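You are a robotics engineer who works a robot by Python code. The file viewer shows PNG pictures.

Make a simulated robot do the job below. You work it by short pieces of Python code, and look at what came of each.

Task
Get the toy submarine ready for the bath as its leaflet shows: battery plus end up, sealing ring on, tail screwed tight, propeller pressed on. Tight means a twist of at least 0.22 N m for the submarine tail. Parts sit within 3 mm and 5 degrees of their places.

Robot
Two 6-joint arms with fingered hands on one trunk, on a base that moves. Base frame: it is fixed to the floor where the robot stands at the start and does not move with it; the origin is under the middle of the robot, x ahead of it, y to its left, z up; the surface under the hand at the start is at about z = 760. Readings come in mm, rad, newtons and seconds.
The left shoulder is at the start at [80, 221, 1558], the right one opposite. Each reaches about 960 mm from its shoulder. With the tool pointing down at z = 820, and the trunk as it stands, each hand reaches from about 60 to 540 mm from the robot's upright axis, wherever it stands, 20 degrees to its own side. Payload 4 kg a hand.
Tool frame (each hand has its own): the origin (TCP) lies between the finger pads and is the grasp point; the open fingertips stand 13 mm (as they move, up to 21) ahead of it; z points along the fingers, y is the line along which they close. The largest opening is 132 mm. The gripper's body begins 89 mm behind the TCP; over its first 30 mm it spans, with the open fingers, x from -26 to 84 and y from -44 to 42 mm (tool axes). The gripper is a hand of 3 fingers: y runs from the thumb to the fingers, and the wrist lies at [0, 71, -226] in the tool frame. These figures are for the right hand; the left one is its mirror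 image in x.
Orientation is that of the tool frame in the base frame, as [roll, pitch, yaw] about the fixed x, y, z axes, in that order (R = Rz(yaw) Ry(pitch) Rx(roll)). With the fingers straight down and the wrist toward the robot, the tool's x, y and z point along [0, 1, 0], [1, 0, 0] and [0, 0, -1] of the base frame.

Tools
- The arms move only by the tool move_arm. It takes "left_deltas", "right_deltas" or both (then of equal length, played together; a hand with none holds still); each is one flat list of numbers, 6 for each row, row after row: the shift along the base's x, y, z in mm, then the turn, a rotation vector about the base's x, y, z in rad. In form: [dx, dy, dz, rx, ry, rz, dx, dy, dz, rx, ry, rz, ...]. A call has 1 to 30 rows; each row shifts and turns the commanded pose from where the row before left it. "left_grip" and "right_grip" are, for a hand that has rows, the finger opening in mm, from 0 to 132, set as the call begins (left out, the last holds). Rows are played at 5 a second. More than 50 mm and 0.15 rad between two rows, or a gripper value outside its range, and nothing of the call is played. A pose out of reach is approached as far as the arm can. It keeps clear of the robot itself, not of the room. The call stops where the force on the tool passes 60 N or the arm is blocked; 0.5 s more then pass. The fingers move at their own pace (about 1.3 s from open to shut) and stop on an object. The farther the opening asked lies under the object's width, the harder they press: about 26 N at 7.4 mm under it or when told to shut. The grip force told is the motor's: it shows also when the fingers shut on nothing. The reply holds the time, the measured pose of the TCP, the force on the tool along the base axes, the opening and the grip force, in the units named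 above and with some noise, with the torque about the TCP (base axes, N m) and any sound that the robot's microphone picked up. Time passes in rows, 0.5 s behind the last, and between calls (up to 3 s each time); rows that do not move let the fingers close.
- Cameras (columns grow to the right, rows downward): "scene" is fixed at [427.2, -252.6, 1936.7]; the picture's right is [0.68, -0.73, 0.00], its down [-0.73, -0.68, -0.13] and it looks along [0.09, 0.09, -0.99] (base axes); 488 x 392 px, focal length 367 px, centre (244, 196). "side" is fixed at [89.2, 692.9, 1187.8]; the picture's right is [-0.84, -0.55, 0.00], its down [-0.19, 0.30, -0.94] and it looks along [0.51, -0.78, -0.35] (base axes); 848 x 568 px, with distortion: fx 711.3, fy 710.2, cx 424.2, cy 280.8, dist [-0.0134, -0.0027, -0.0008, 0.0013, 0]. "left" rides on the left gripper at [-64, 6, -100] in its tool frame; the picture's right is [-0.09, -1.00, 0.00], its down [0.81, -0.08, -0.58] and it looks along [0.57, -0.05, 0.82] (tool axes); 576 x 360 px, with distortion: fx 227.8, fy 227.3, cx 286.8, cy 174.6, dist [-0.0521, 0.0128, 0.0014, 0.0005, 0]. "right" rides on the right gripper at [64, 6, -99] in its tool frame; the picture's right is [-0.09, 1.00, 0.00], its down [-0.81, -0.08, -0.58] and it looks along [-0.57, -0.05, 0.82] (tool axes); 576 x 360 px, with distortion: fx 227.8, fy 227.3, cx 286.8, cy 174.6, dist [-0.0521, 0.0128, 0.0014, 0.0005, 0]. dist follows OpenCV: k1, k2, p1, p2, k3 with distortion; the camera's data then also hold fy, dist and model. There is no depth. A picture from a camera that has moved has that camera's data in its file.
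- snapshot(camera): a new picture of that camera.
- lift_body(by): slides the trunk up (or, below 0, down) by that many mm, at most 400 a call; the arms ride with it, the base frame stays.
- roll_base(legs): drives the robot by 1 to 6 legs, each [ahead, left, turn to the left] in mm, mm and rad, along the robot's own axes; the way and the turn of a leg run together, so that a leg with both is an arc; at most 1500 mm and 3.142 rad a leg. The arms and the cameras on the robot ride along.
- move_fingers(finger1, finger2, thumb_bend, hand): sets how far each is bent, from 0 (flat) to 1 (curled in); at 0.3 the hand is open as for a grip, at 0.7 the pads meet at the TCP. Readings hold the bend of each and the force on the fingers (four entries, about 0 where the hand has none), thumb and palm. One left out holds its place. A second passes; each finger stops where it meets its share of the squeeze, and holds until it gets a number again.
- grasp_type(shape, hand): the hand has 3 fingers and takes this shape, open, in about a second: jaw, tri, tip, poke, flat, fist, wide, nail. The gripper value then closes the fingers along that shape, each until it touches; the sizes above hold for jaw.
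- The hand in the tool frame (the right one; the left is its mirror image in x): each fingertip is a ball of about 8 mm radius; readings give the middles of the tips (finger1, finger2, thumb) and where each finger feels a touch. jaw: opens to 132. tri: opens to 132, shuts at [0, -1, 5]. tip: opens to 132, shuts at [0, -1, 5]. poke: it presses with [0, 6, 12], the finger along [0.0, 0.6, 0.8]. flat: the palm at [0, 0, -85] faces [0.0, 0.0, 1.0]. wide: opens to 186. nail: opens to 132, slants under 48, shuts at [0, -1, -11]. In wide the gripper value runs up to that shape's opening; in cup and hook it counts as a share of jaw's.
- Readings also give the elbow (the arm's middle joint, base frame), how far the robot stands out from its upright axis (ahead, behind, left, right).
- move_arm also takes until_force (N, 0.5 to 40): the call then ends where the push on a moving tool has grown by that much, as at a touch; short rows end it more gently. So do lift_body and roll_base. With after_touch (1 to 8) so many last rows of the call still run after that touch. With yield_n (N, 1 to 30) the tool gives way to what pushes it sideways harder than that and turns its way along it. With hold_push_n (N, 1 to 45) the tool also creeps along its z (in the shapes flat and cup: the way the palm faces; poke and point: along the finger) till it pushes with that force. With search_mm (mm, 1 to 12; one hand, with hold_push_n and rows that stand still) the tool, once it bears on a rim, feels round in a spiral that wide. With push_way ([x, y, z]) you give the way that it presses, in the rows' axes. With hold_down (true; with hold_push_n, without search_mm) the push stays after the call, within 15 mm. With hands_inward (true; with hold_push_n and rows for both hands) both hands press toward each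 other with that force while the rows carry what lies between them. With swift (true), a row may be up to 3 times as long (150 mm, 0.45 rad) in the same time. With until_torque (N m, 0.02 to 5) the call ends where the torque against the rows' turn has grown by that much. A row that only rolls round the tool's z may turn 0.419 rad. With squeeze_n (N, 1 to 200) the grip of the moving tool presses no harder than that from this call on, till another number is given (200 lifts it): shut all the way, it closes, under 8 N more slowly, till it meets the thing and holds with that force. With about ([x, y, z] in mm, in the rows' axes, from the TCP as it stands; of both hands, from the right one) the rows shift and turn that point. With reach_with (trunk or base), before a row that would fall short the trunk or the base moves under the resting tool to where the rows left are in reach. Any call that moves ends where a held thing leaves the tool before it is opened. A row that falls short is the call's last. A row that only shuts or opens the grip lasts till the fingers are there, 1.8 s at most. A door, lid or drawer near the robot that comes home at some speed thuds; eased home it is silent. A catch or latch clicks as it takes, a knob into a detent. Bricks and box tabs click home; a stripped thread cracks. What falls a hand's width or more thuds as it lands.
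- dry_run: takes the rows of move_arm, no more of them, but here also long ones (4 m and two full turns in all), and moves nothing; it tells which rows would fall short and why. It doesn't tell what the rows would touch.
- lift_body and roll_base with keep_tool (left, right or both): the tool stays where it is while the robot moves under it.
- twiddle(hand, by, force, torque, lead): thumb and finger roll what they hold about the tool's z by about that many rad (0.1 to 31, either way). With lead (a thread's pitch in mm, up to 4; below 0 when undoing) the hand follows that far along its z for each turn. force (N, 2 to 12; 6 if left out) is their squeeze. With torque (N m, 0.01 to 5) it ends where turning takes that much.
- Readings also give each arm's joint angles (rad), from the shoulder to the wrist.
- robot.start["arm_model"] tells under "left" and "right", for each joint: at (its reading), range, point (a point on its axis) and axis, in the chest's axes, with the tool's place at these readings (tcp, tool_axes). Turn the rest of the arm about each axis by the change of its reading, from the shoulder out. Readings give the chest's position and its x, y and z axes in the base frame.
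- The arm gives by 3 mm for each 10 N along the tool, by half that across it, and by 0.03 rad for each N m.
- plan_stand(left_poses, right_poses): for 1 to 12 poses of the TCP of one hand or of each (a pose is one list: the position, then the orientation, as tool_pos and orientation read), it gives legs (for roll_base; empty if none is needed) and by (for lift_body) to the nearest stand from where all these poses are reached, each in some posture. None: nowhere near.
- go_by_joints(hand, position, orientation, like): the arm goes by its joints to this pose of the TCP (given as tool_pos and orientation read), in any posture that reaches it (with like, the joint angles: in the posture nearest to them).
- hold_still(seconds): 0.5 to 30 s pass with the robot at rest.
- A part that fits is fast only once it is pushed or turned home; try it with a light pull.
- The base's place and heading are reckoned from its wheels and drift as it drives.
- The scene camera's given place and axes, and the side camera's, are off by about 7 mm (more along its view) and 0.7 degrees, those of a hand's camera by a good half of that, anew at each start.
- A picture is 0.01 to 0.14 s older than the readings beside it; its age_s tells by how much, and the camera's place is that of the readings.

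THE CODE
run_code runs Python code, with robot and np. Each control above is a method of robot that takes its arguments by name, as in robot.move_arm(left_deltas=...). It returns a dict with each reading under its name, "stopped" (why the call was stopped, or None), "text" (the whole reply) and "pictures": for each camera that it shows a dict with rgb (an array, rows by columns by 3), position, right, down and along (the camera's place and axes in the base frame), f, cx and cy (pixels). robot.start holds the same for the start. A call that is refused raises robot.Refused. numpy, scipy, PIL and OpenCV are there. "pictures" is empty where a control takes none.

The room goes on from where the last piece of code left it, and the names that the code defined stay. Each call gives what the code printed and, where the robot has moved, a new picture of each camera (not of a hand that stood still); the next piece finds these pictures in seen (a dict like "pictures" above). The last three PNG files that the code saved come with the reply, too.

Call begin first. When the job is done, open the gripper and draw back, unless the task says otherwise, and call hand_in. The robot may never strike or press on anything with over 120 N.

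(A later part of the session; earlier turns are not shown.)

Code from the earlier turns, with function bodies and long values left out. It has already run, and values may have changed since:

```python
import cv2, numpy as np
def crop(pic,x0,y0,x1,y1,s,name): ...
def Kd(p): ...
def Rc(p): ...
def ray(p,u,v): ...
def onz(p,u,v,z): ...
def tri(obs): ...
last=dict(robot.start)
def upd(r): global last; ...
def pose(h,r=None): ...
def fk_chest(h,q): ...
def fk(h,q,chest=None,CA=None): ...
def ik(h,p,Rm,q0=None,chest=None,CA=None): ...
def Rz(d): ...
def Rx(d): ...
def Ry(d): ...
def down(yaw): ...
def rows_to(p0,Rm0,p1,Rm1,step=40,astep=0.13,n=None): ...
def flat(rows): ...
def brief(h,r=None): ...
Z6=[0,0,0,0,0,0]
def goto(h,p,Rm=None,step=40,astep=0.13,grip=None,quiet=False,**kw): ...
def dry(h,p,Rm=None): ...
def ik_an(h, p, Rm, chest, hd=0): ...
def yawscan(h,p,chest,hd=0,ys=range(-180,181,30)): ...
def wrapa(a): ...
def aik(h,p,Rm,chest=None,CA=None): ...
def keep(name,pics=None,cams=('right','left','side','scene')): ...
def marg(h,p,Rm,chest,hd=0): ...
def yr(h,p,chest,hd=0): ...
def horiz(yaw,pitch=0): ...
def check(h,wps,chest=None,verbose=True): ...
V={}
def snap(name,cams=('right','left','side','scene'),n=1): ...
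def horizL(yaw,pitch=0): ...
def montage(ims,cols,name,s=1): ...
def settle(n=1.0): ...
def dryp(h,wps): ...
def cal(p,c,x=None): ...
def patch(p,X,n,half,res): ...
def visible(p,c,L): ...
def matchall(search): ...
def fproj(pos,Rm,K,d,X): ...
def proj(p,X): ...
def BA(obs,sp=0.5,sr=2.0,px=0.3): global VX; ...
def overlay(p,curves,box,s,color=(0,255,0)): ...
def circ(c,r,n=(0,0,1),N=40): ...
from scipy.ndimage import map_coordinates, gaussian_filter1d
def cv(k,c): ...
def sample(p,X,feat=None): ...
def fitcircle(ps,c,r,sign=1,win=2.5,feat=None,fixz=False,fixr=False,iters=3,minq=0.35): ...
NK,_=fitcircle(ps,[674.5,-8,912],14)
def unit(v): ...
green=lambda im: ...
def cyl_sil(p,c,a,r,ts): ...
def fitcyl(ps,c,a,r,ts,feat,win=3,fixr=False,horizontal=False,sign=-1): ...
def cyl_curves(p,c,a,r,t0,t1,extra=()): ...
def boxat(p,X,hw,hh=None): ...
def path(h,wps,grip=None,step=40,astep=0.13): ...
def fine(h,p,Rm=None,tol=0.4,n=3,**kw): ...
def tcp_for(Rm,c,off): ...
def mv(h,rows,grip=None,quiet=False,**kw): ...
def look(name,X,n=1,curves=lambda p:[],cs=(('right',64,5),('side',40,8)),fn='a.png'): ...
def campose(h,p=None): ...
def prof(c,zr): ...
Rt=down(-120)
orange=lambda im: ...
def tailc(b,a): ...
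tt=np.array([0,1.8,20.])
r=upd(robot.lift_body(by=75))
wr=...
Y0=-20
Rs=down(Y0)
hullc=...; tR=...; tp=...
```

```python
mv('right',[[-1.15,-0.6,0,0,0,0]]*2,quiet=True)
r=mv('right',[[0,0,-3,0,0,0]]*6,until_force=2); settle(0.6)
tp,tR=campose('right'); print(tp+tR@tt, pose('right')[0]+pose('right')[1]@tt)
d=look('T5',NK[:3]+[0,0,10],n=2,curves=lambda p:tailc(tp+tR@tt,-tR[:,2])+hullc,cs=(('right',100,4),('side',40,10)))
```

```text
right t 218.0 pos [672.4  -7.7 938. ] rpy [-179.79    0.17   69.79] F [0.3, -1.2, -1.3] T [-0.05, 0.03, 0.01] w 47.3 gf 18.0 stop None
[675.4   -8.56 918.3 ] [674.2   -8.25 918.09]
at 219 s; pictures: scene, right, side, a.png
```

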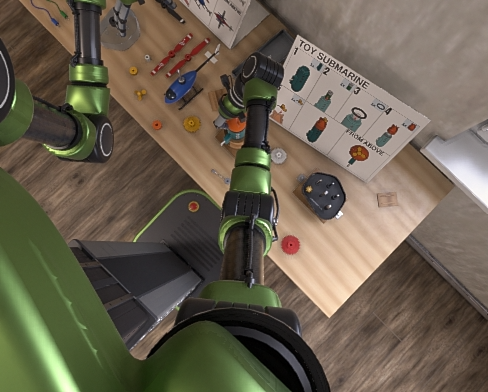

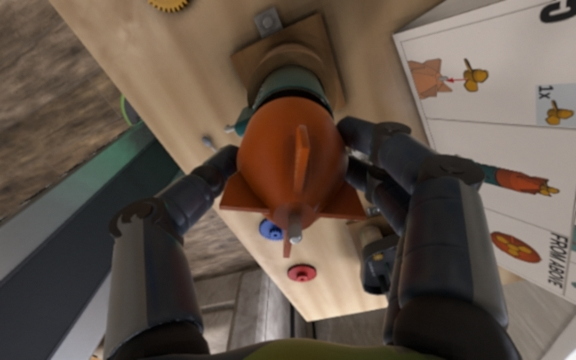

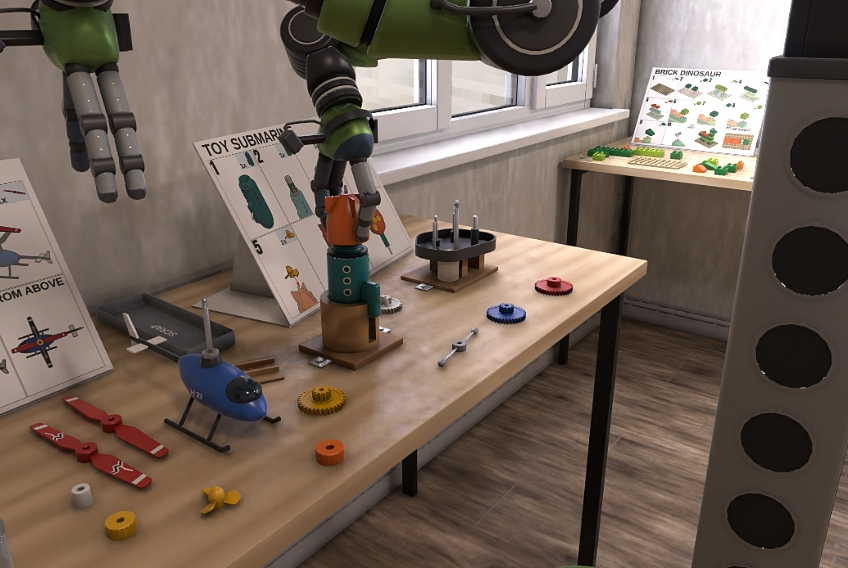

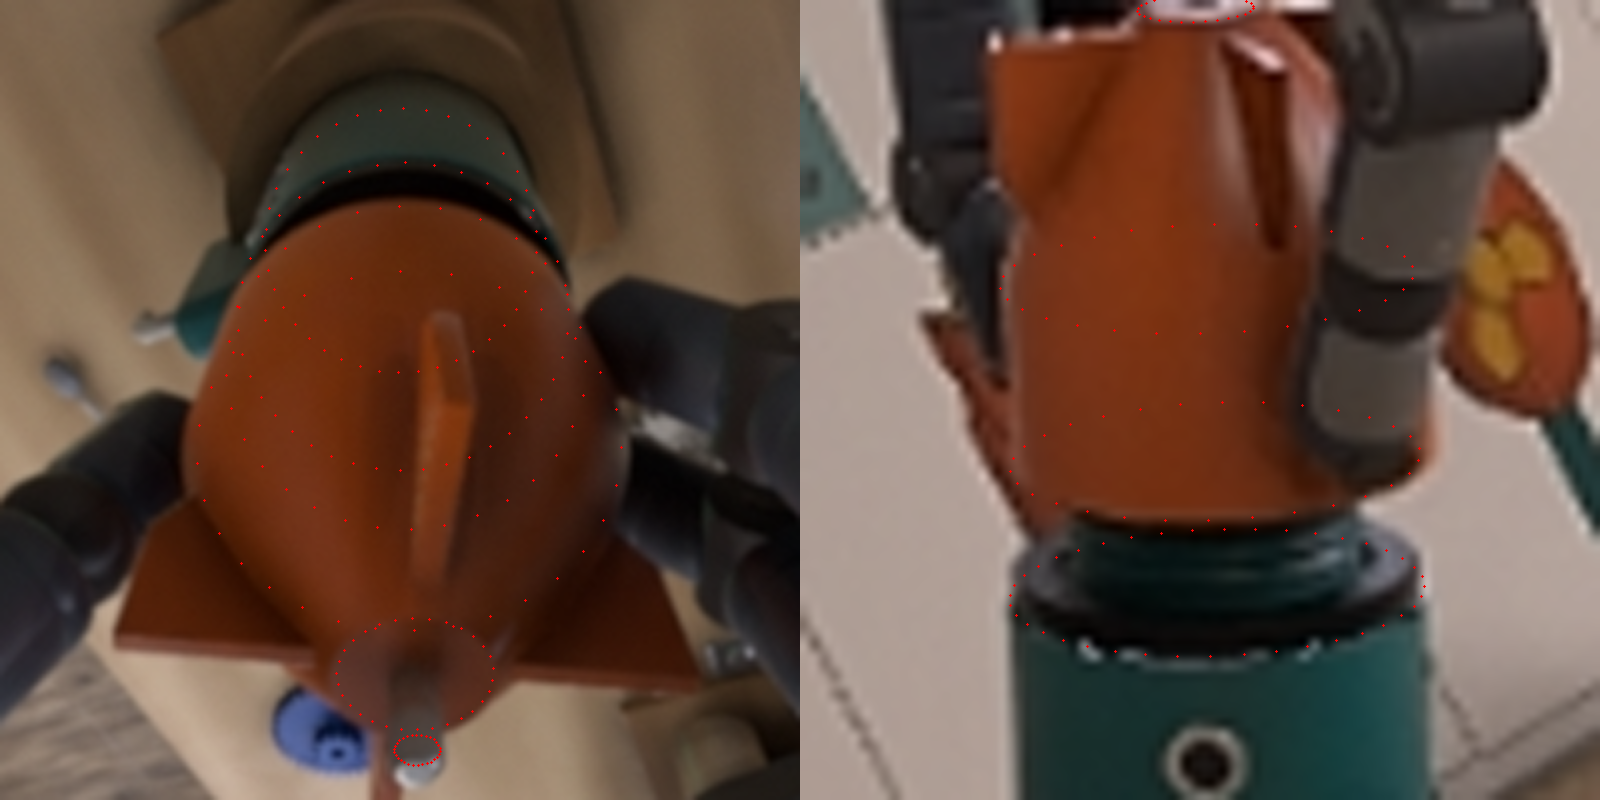

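```python
mv('right',[[0.35,0.85,0,0,0,0]]*2,quiet=True); settle(0.8); brief('right'); print(last['right_mean force'])
tp,tR=campose('right'); print(tp+tR@tt, pose('right')[0]+pose('right')[1]@tt)
axc=[circ(NK[:3]+[0,0,z],27.5,N=60) for z in(-14,4)]
d=look('T6',NK[:3]+[0,0,5],n=3,curves=lambda p:axc,cs=(('right',100,4),('side',32,12.5)))
```

```text
right t 220.0 pos [672.3  -6.2 938.2] rpy [-179.79    0.17   69.79] F [0.1, 0.2, -0.2] T [0.01, -0.02, -0.02] w 47.3 gf 18.0 stop None
[0.14, -0.15, -0.55]
[675.34  -6.08 919.  ] [673.9   -6.85 918.19]
at 220 s; pictures: scene, side, a.png
```

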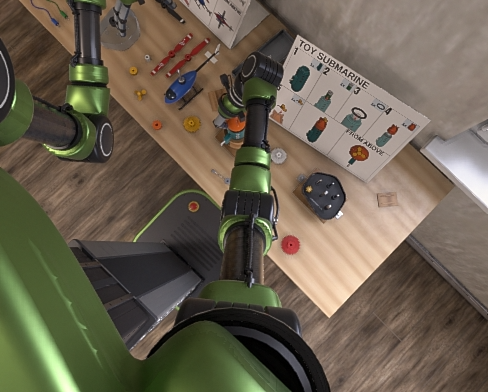

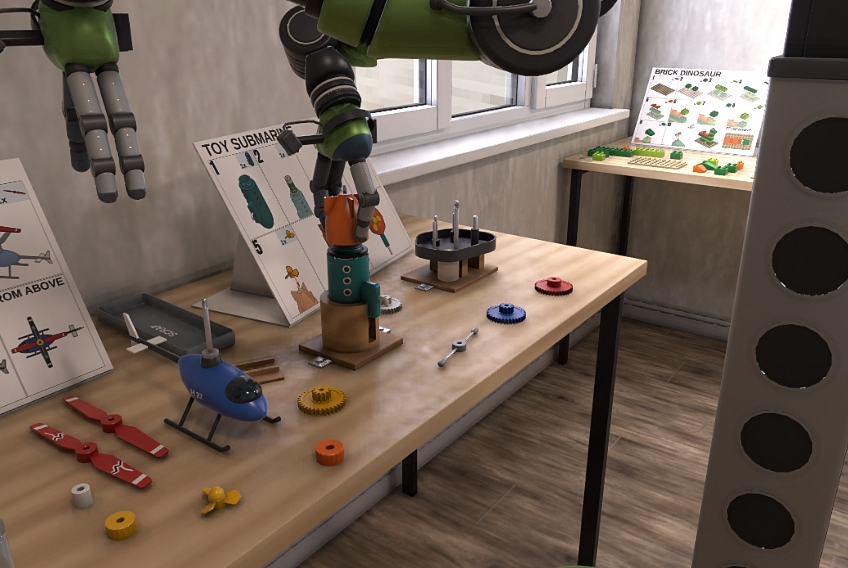

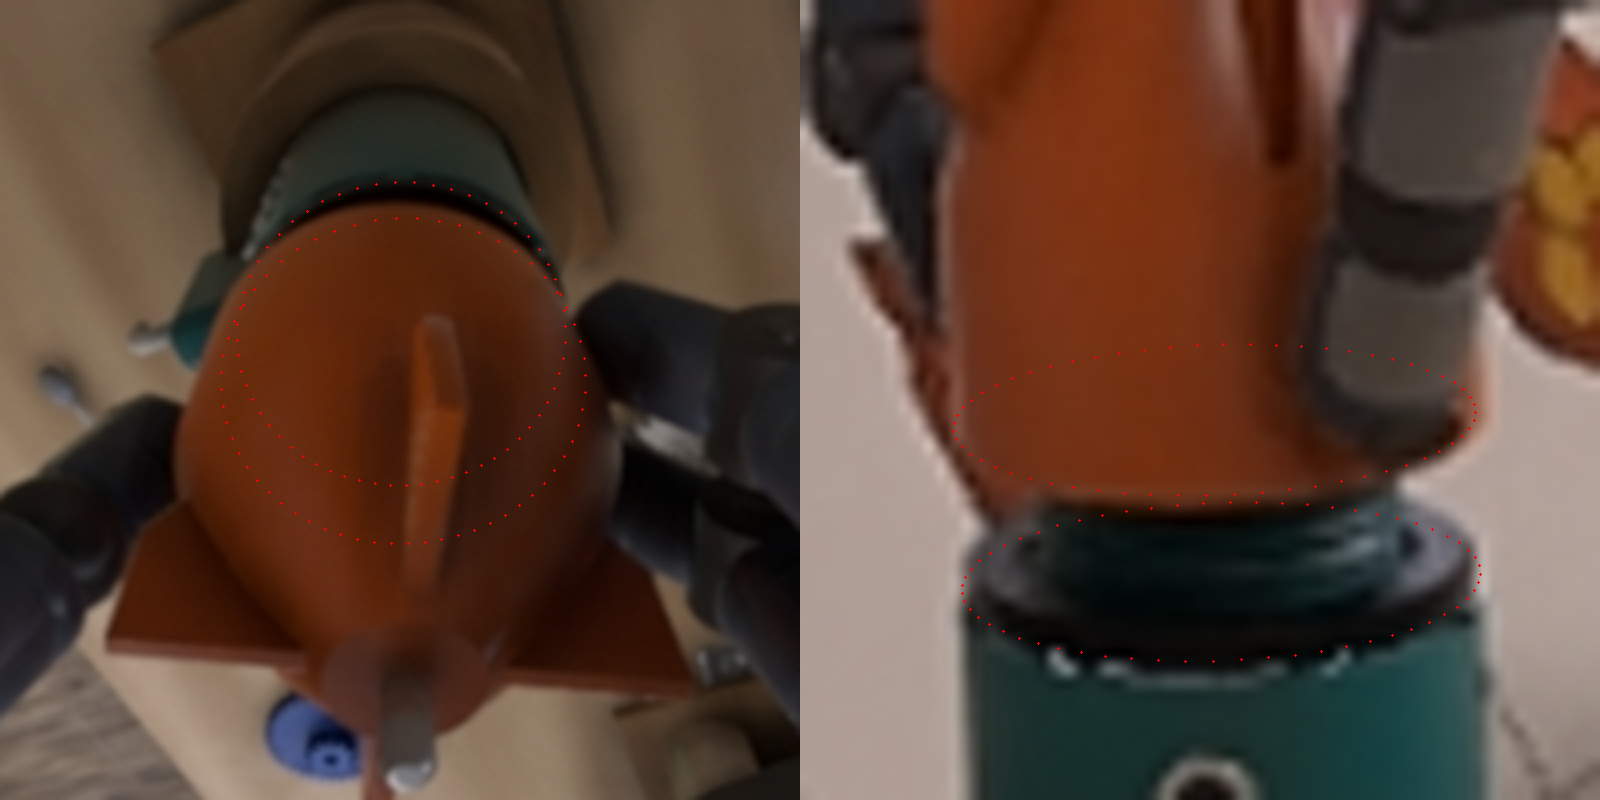

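```python
mv('right',[[0.4,-0.6,0,0,0,0]],quiet=True)
r=mv('right',[[0,0,-1,0,0,0]]*14,until_force=3); settle(1); brief('right'); print(last['right_mean force'],last['right_finger forces'])
tp,tR=campose('right'); print(tp+tR@tt, pose('right')[0]+pose('right')[1]@tt)
axc=[circ(NK[:3]+[0,0,z],27.5,N=60) for z in(-14,)]+[circ([NK[0],NK[1],(tp+tR@tt)[2]],28,N=60)]
d=look('T7',NK[:3]+[0,0,5],n=2,curves=lambda p:axc,cs=(('right',100,4),('side',32,12.5)))
```

```text
right t 222.2 pos [673.6  -5.8 933. ] rpy [-179.79    0.17   69.79] F [0.1, 0.3, 0.0] T [0.0, -0.02, -0.02] w 47.3 gf 18.2 stop stopped in row 8 (right hand): the force on the tool changed by as much as was asked; the commanded pose now lies on the row's line, as far along as the tool got
   >> ["stopped in row 8 (right hand): the force on the tool changed by as much as was asked; the commanded pose now lies on the row's line, as far along as the tool got"]
right t 223.2 pos [674.   -6.5 933.1] rpy [-179.79    0.17   69.79] F [-0.1, 0.4, -1.7] T [0.0, 0.01, 0.0] w 47.3 gf 18.1 stop None
[0.29, 0.2, -0.23] [9.3, 9.0, 0.0, 0.0, 17.5, 0.0]
[678.51  -8.88 912.88] [675.6   -7.15 913.09]
at 223 s; pictures: scene, right, side, a.png
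```

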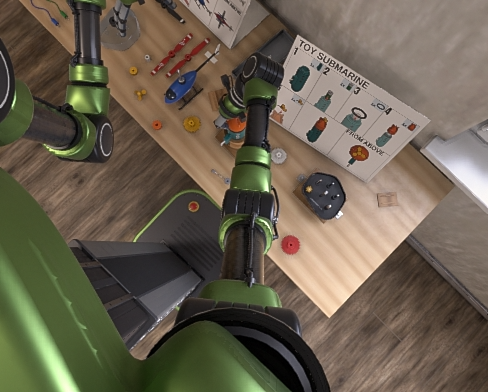

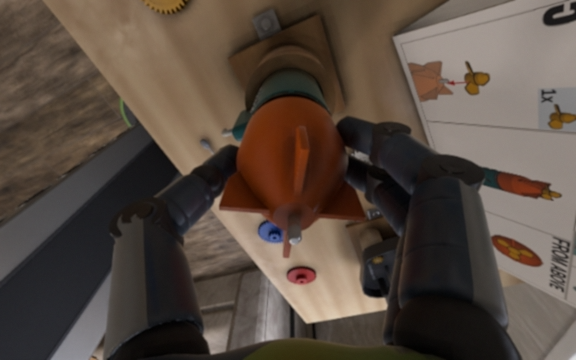

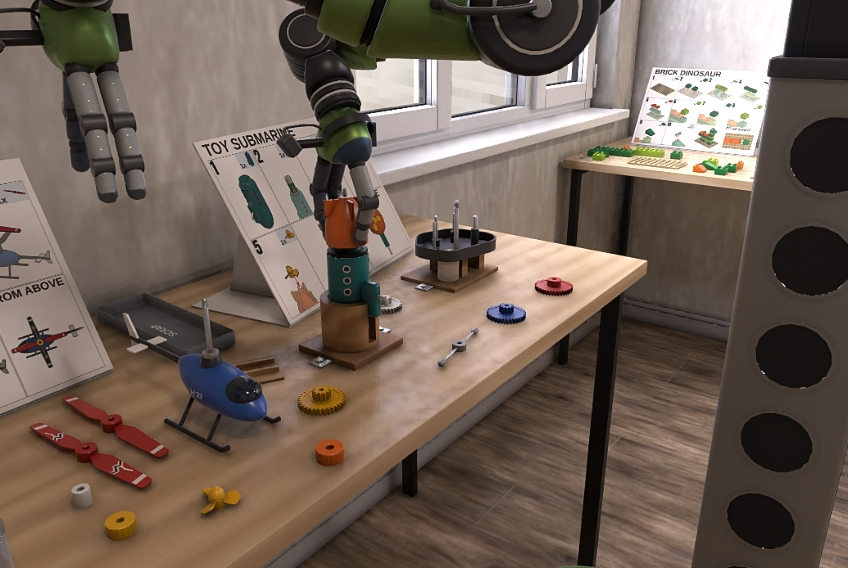

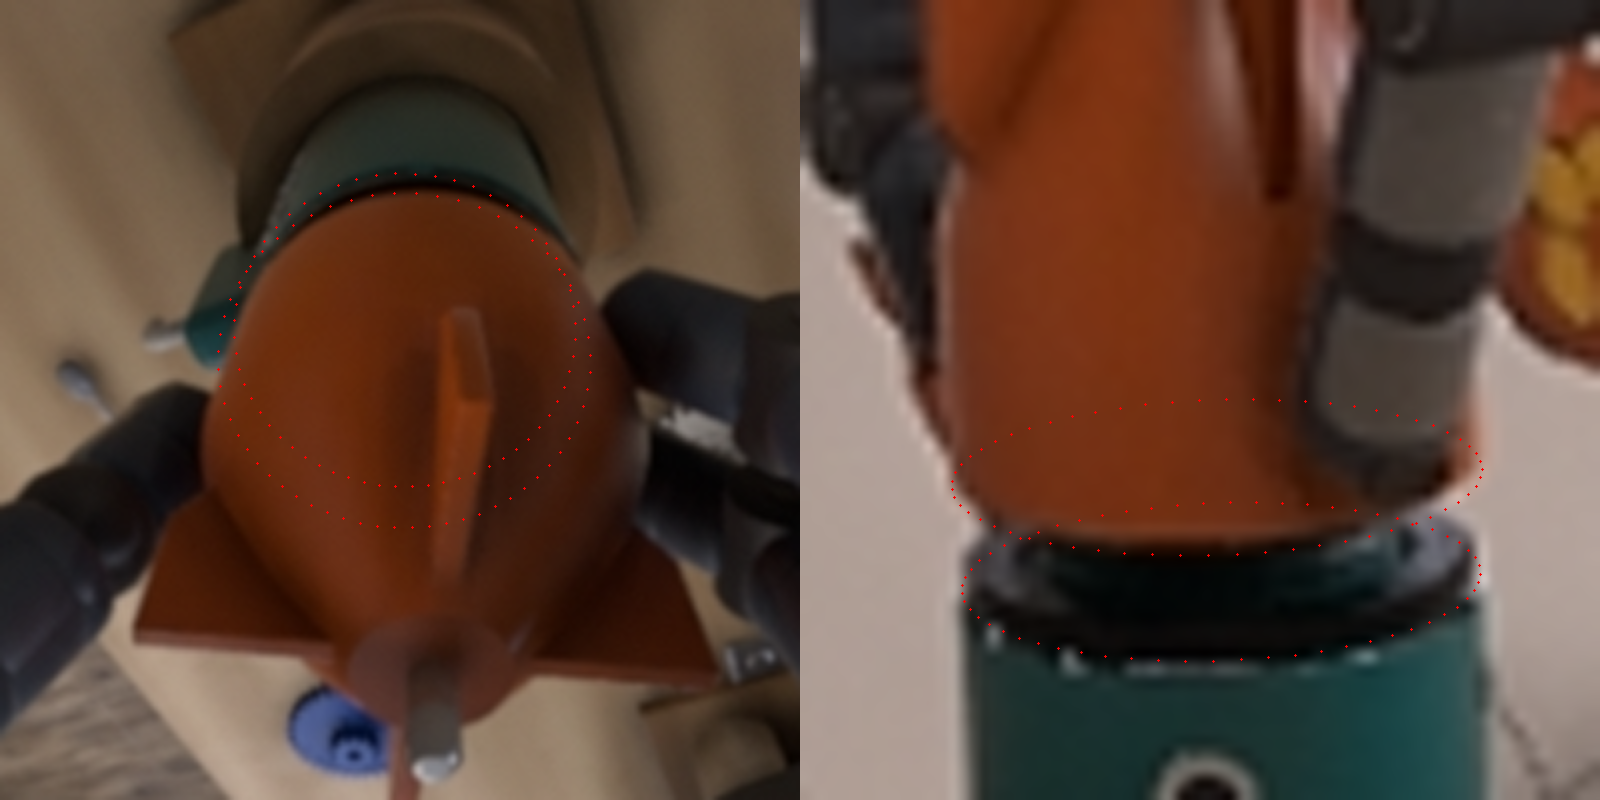

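```python
def ft(h,n=8):
    F=[];T=[]
    for i in range(n):
        r=settle(0.5); F.append(r[h+'_mean force']); T.append(r[h+'_ft_torque'])
    F=np.mean(F,0);T=np.mean(T,0); return F,T
def pft(h,n=8,lab=''):
    F,T=ft(h,n); print(lab,'F',F,'T(mNm)',T*1000,'z',last[h+'_tool_pos'][2]); return F,T
def sidez(name=None,n=2):
    # height of the tail's lower edge, seen by the side camera
    ps_=[cal(robot.snapshot(camera='side')['pictures']['side'],'side') for i in range(n)]; p=ps_[0]
    dv=unit(np.r_[(p['position']-NK[:3])[:2],0]); a0=np.arctan2(dv[1],dv[0]); out=[]
    zs=np.arange(900,925,0.05)
    for a in np.radians([-50,-25,0,25,50]):
        X=np.c_[np.full(len(zs),NK[0]+28*np.cos(a0+a)),np.full(len(zs),NK[1]+28*np.sin(a0+a)),zs]
        f=np.mean([sample(q,X,lambda im:im[...,0]) for q in ps_],0); g=gaussian_filter1d(f,8,order=1,mode='nearest'); out.append(zs[g.argmax()])
    return np.array(out)
pft('right',lab='touch'); print(sidez())
mv('right',[[0,0,-0.5,0,0,0]]*3,quiet=True)
pft('right',lab='pressed'); print(sidez())
```

```text
touch F [-0.28  0.3  -0.69] T(mNm) [11.25 11.25  2.5 ] z 933.1
[905.55 914.1  914.5  910.8  905.85]
pressed F [0.12 0.1  1.83] T(mNm) [-10.   -31.25  -1.25] z 933.3
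[905.6  914.1  913.5  913.7  905.15]
at 232 s; pictures: scene, side
```

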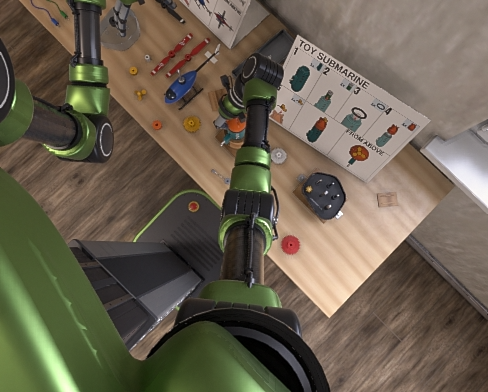

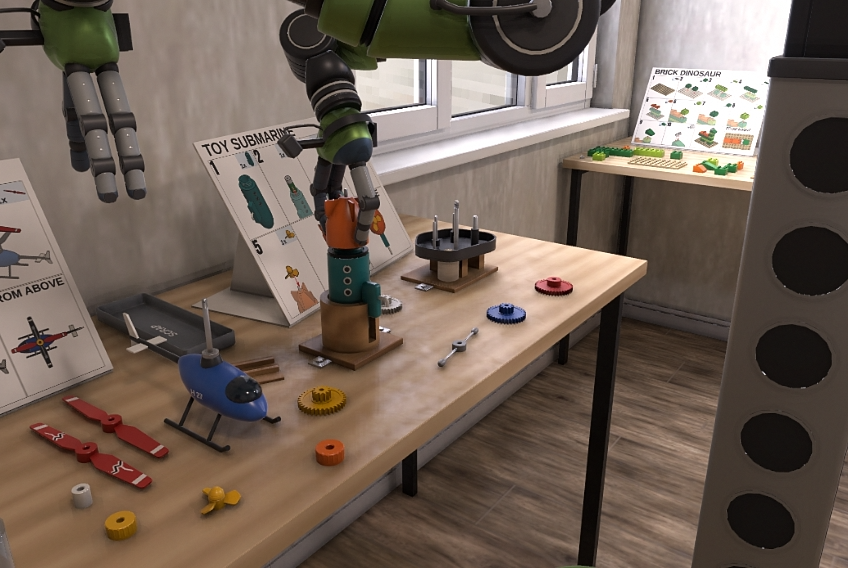

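```python
def sidez(n=2):
    ps_=[cal(robot.snapshot(camera='side')['pictures']['side'],'side') for i in range(n)]; p=ps_[0]
    dv=unit(np.r_[(p['position']-NK[:3])[:2],0]); a0=np.arctan2(dv[1],dv[0]); out=[]
    zs=np.arange(900,925,0.05)
    for a in np.radians([-30,-15,0,15,30]):
        X=np.c_[np.full(len(zs),NK[0]+28*np.cos(a0+a)),np.full(len(zs),NK[1]+28*np.sin(a0+a)),zs]
        f=np.mean([sample(q,X,lambda im:im[...,0]-im[...,2]) for q in ps_],0); g=gaussian_filter1d(f,14,order=1,mode='nearest'); out.append(zs[g.argmax()])
    return np.array(out)
print(sidez())
mv('right',[[0,0,1.5,0,0,0],[0.72,-0.35,0,0,0,0],Z6],quiet=True)
r=mv('right',[[0,0,-0.5,0,0,0]]*4,quiet=True)
pft('right',lab='pressed'); print(sidez())
```

```text
[914.   913.65 913.6  913.5  913.5 ]
pressed F [-0.5   0.03  3.53] T(mNm) [ 8.75 45.    6.25] z 932.3
[913.55 913.6  913.6  913.95 913.65]
at 238 s; pictures: scene, side
```

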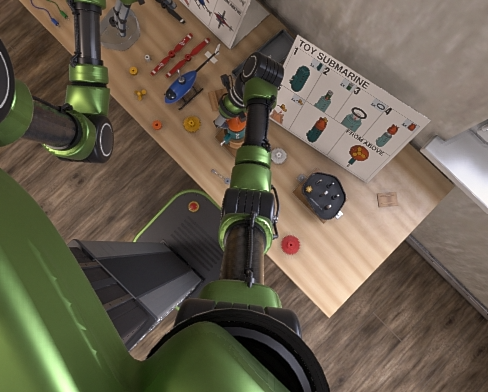

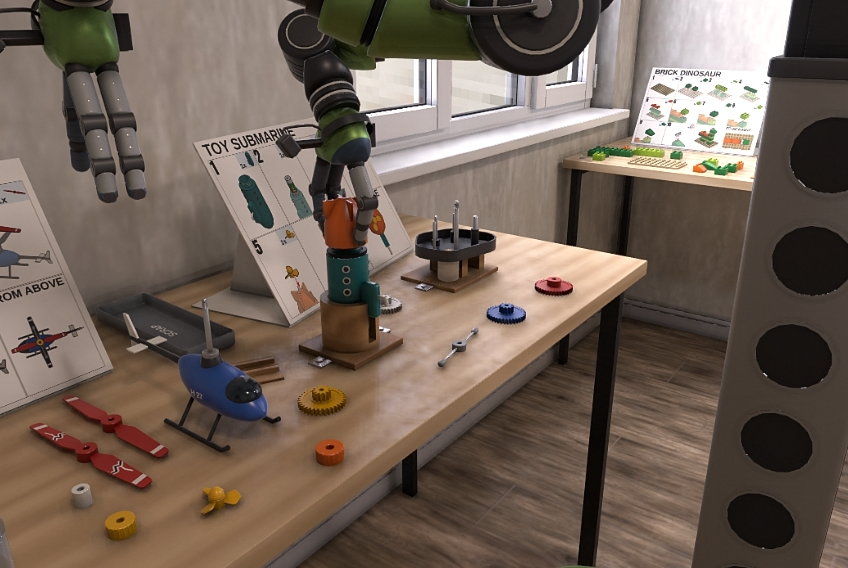

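```python
def yawnow(h='right'):
    y=pose(h)[1][:,1]; return np.degrees(np.arctan2(y[1],y[0]))
AX=np.array([0,1.5,0]); turned=0
def turn(deg,rate=0.1,push=4,tq=0.12,tail=1):
    global turned
    n=int(np.ceil(abs(np.radians(deg))/rate)); y0=yawnow()
    kw=dict(about=[float(x) for x in pose('right')[1]@AX])
    if push: kw['hold_push_n']=push
    if tq: kw['until_torque']=tq
    r=mv('right',[[0,0,0,0,0,np.radians(deg)/n]]*n+[Z6]*tail,quiet=True,**kw)
    turned+=y0-yawnow()
    print('yaw %.1f turned %.0f'%(yawnow(),turned),'pos',r['right_tool_pos'],'F',r['right_wrist_force'],'T',r['right_ft_torque'],'edge z %.2f'%np.median(sidez(1)),r['stopped'])
    return r
for i in range(4):
    r=turn(-25)
    if r['stopped']: break
pft('right',4)
d=look('T8',NK[:3]+[0,0,15],n=2,cs=(('right',100,4),('side',40,10)))
```

```text
yaw -45.1 turned 25 pos [674.9, -5.8, 932.7] F [-0.4, -0.6, 4.0] T [-0.02, 0.06, 0.03] edge z 913.35 None
yaw -69.9 turned 50 pos [675.0, -5.9, 932.5] F [-0.3, -1.5, 4.6] T [-0.05, -0.01, 0.0] edge z 913.25 None
yaw -94.9 turned 75 pos [675.8, -4.6, 932.3] F [0.2, -0.5, 4.5] T [-0.09, 0.04, 0.02] edge z 913.30 None
yaw -120.0 turned 100 pos [676.2, -5.2, 931.1] F [-0.3, 0.1, 4.2] T [-0.05, 0.08, 0.03] edge z 913.35 None
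 F [-0.34 -0.74  3.69] T(mNm) [-80.  60.   5.] z 930.9
at 246 s; pictures: scene, right, side, a.png
```

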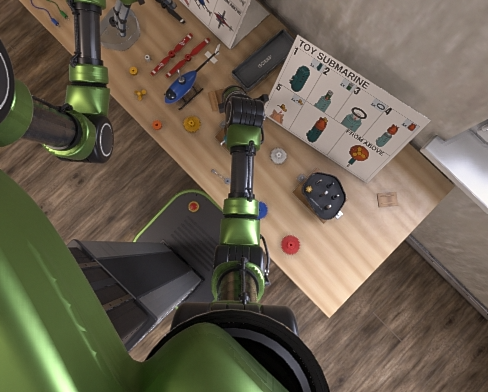

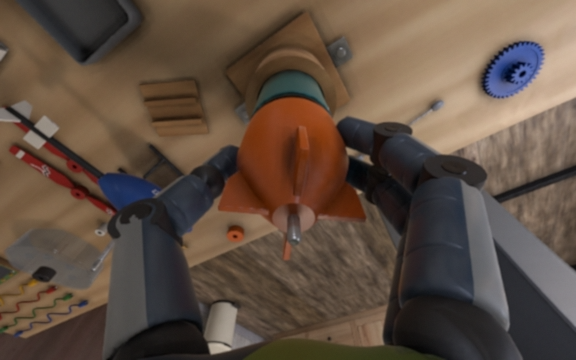

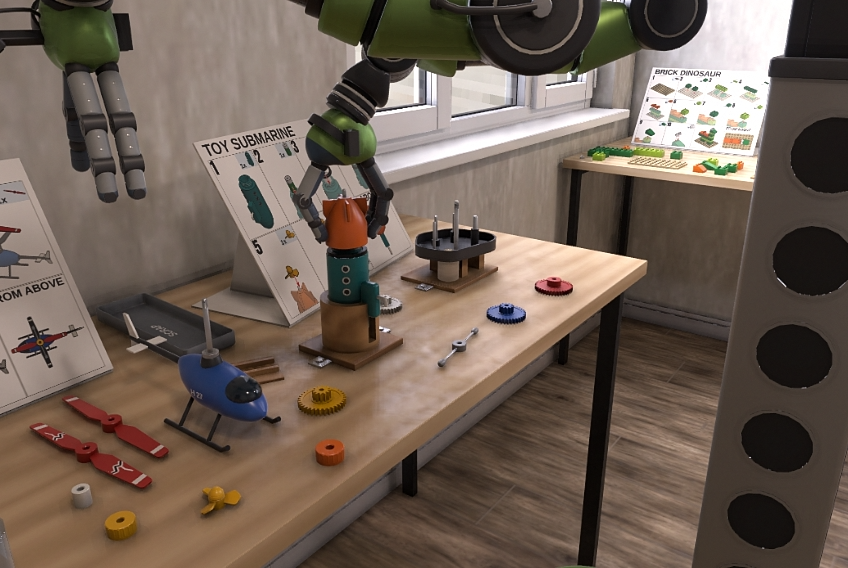

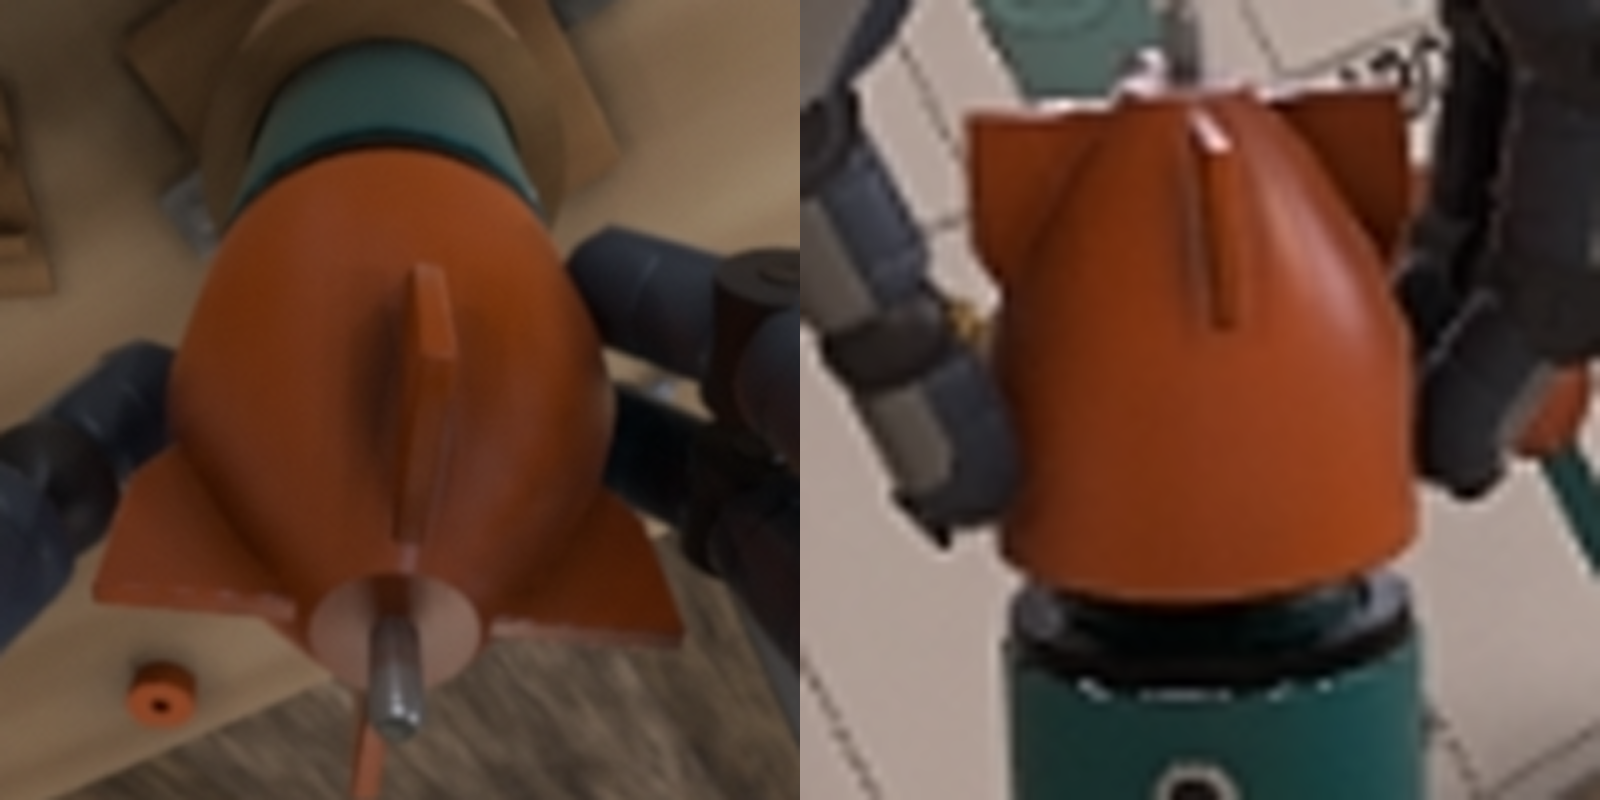

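```python
for dxy in [(-0.55,-0.83),(0.83,-0.55)]:
    dxy=np.array(dxy); cur=0
    for s in [0.7,1.4,0,-0.7,-1.4,0]:
        mv('right',[list(dxy*(s-cur))+[0,0,0,0]],quiet=True); cur=s
        F,T=ft('right',3); print(dxy,s,'F',F,'along %.2f'%(F[:2]@dxy),'T',T*1000,'edge %.2f'%np.median(sidez(1)))
```

```text
[-0.55 -0.83] 0.7 F [-0.24 -0.16  2.27] along 0.26 T [-46.67  46.67 -13.33] edge 913.15
[-0.55 -0.83] 1.4 F [-0.4  -0.24  2.37] along 0.42 T [-43.33  40.   -10.  ] edge 913.25
[-0.55 -0.83] 0 F [-0.74 -0.41  4.16] along 0.75 T [-66.67  43.33  -3.33] edge 913.10
[-0.55 -0.83] -0.7 F [-0.74 -0.21  4.39] along 0.58 T [-83.33  56.67   6.67] edge 913.05
[-0.55 -0.83] -1.4 F [-0.9  -1.45  4.71] along 1.69 T [-140.   80.   30.] edge 913.35
[-0.55 -0.83] 0 F [-0.38 -0.3   2.03] along 0.46 T [-46.67  43.33  -3.33] edge 913.15
[ 0.83 -0.55] 0.7 F [-0.43 -0.23  4.43] along -0.23 T [-63.33  60.    10.  ] edge 913.75
[ 0.83 -0.55] 1.4 F [-0.72 -0.52  4.44] along -0.32 T [-73.33  50.    13.33] edge 913.70
[ 0.83 -0.55] 0 F [-0.56 -0.87  4.66] along 0.01 T [-130.     76.67   43.33] edge 913.00
[ 0.83 -0.55] -0.7 F [-0.48 -1.09  4.3 ] along 0.20 T [-60.    63.33  23.33] edge 912.85
[ 0.83 -0.55] -1.4 F [-0.11 -0.68  2.63] along 0.28 T [-73.33   6.67  23.33] edge 912.45
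[ 0.83 -0.55] 0 F [-0.34 -0.11  2.24] along -0.22 T [-36.67  40.    -3.33] edge 913.15
at 270 s; pictures: scene, side
```

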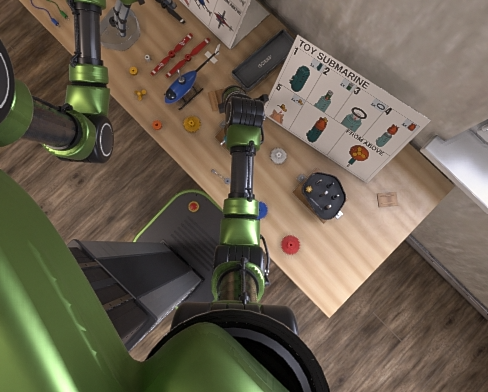

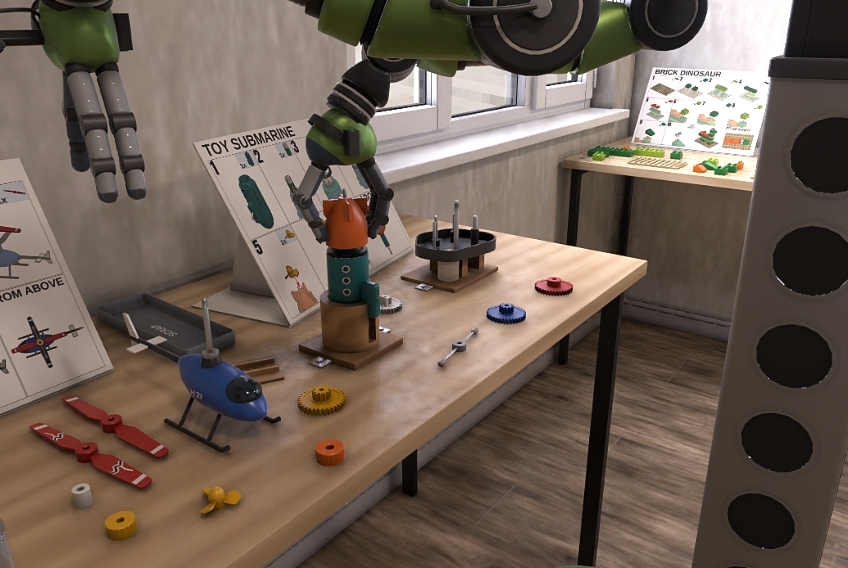

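```python
mv('right',[[0,0,0.6,0,0,0]],quiet=True)
mv('right',[Z6]*3,grip=58); mv('right',[Z6]*2,grip=72,quiet=True); settle(0.5)
print(sidez())
axc=[circ(NK[:3]+[0,0,z],r,N=40) for z,r in((-14,27.5),(-2,28),(59,7.5),(69,2))]
d=look('T9',NK[:3]+[0,0,25],n=2,curves=lambda p:axc,cs=(('right',100,4),('side',50,8)))
```

```text
right t 271.4 pos [676.9  -6.2 930.8] rpy [179.85  -0.06 -29.91] F [0.0, 0.1, 0.0] T [-0.01, -0.02, 0.02] w 57.4 gf 0.0 stop None
[912.9  912.6  912.7  912.75 913.15]
at 273 s; pictures: scene, right, side, a.png
```

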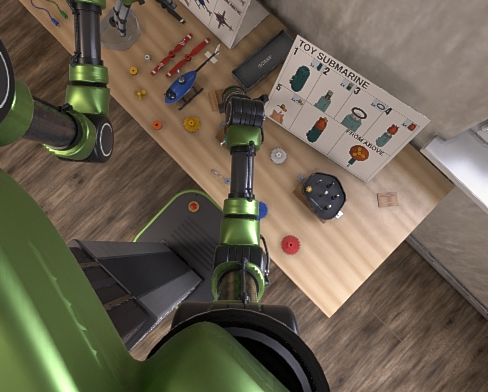

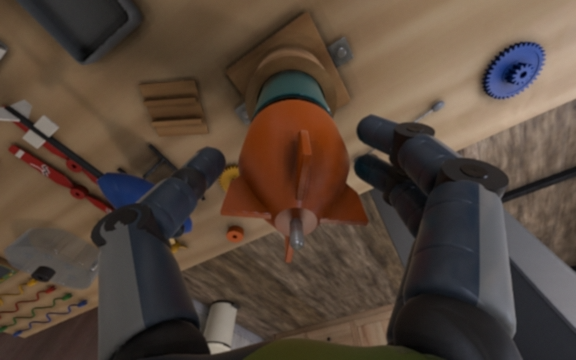

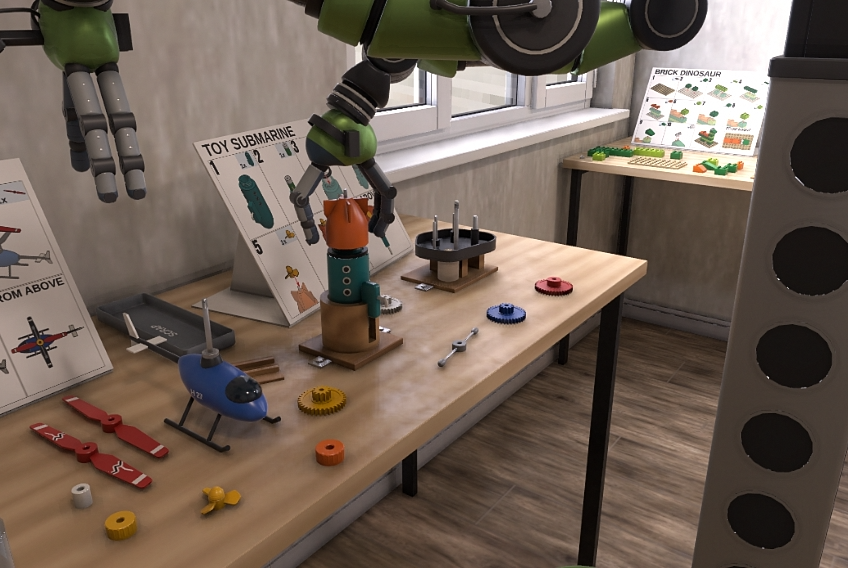

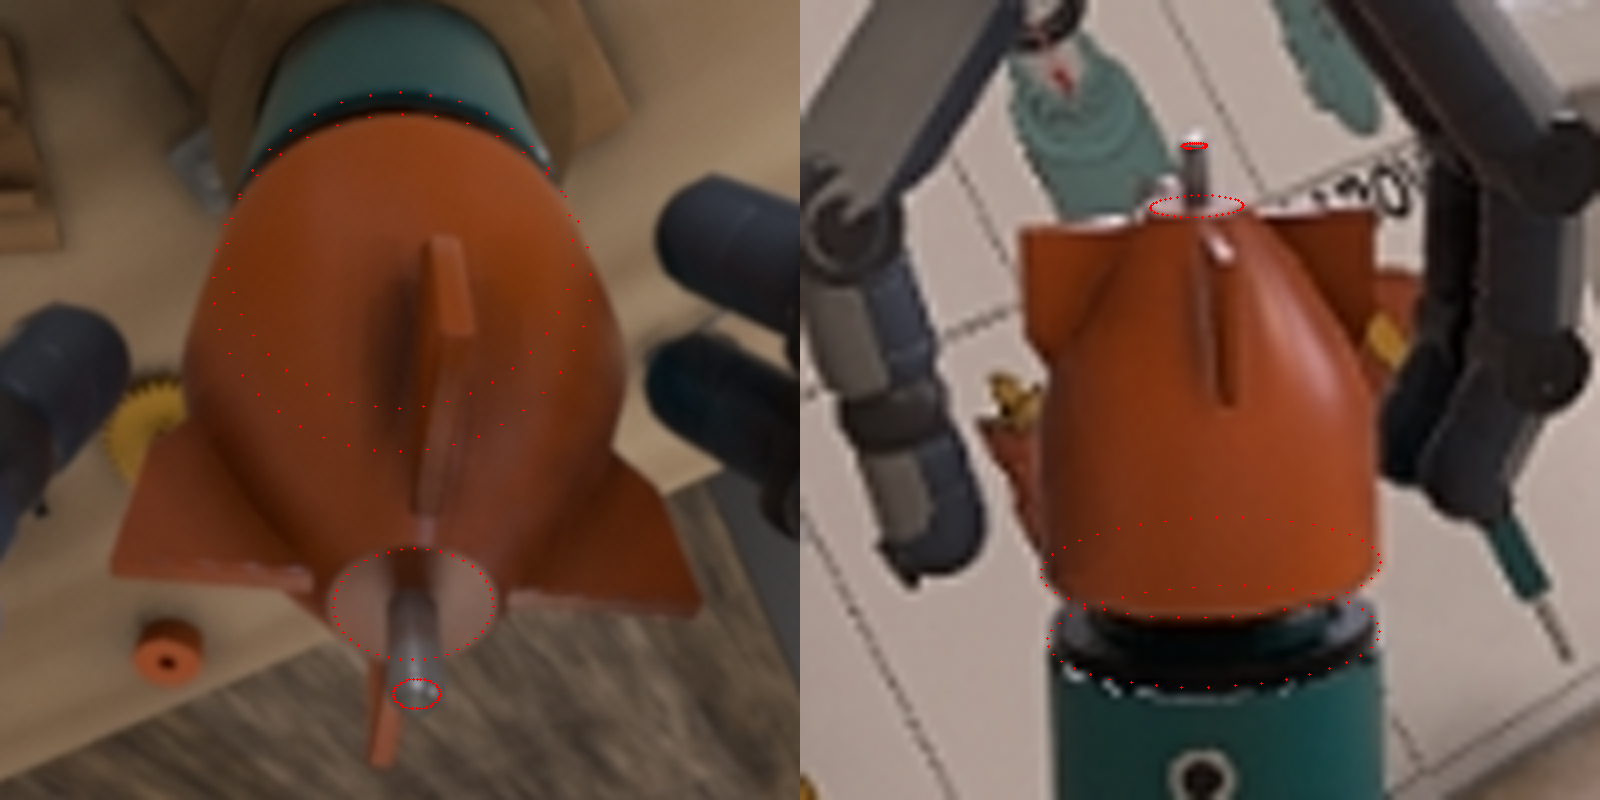

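```python
def unwind(to=-20):
    deg=to-yawnow(); n=int(np.ceil(abs(np.radians(deg))/0.2))
    r=mv('right',[[0,0,0,0,0,np.radians(deg)/n]]*n+[Z6],quiet=True,about=[float(x) for x in pose('right')[1]@AX])
    return r
def release():
    mv('right',[[0,0,0.8,0,0,0]],quiet=True); mv('right',[Z6]*2,grip=58,quiet=True); mv('right',[Z6]*2,grip=72,quiet=True)
def regrip(sq=18):
    r=mv('right',[Z6]*5,grip=0,squeeze_n=sq,quiet=True); print('grip w',r['right_width'],r['right_finger forces'],'F',r['right_mean force'])
mv('right',[[-0.6,0.35,0,0,0,0]],quiet=True)
unwind(); brief('right'); regrip()
for i in range(4):
    r=turn(-25)
    if r['stopped']: break
pft('right',4)
d=look('T10',NK[:3]+[0,0,25],n=2,curves=lambda p:axc,cs=(('right',100,4),('side',50,8)))
```

```text
right t 275.6 pos [672.6  -6.3 929.6] rpy [-179.91   -0.11   69.61] F [-0.1, -0.5, 0.1] T [0.01, 0.0, 0.01] w 71.0 gf 0.0 stop None
grip w 49.2 [8.9, 9.1, 0.1, 0.0, 17.6, 0.1] F [0.29, 0.07, -0.03]
yaw -45.1 turned 125 pos [674.4, -5.9, 931.4] F [1.3, -1.3, 3.6] T [-0.1, -0.05, 0.01] edge z 912.70 None
yaw -69.9 turned 149 pos [674.8, -5.5, 931.1] F [-0.1, -0.7, 4.0] T [-0.12, -0.03, 0.03] edge z 912.50 None
yaw -95.3 turned 175 pos [675.7, -5.0, 929.5] F [-0.8, -1.0, 4.7] T [-0.11, 0.02, 0.05] edge z 912.15 None
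yaw -120.4 turned 200 pos [676.3, -5.6, 929.3] F [-0.8, -0.5, 4.6] T [-0.09, 0.02, 0.03] edge z 911.80 None
 F [-0.34 -1.15  3.81] T(mNm) [-60.   32.5  37.5] z 929.3
at 286 s; pictures: scene, right, side, a.png
```

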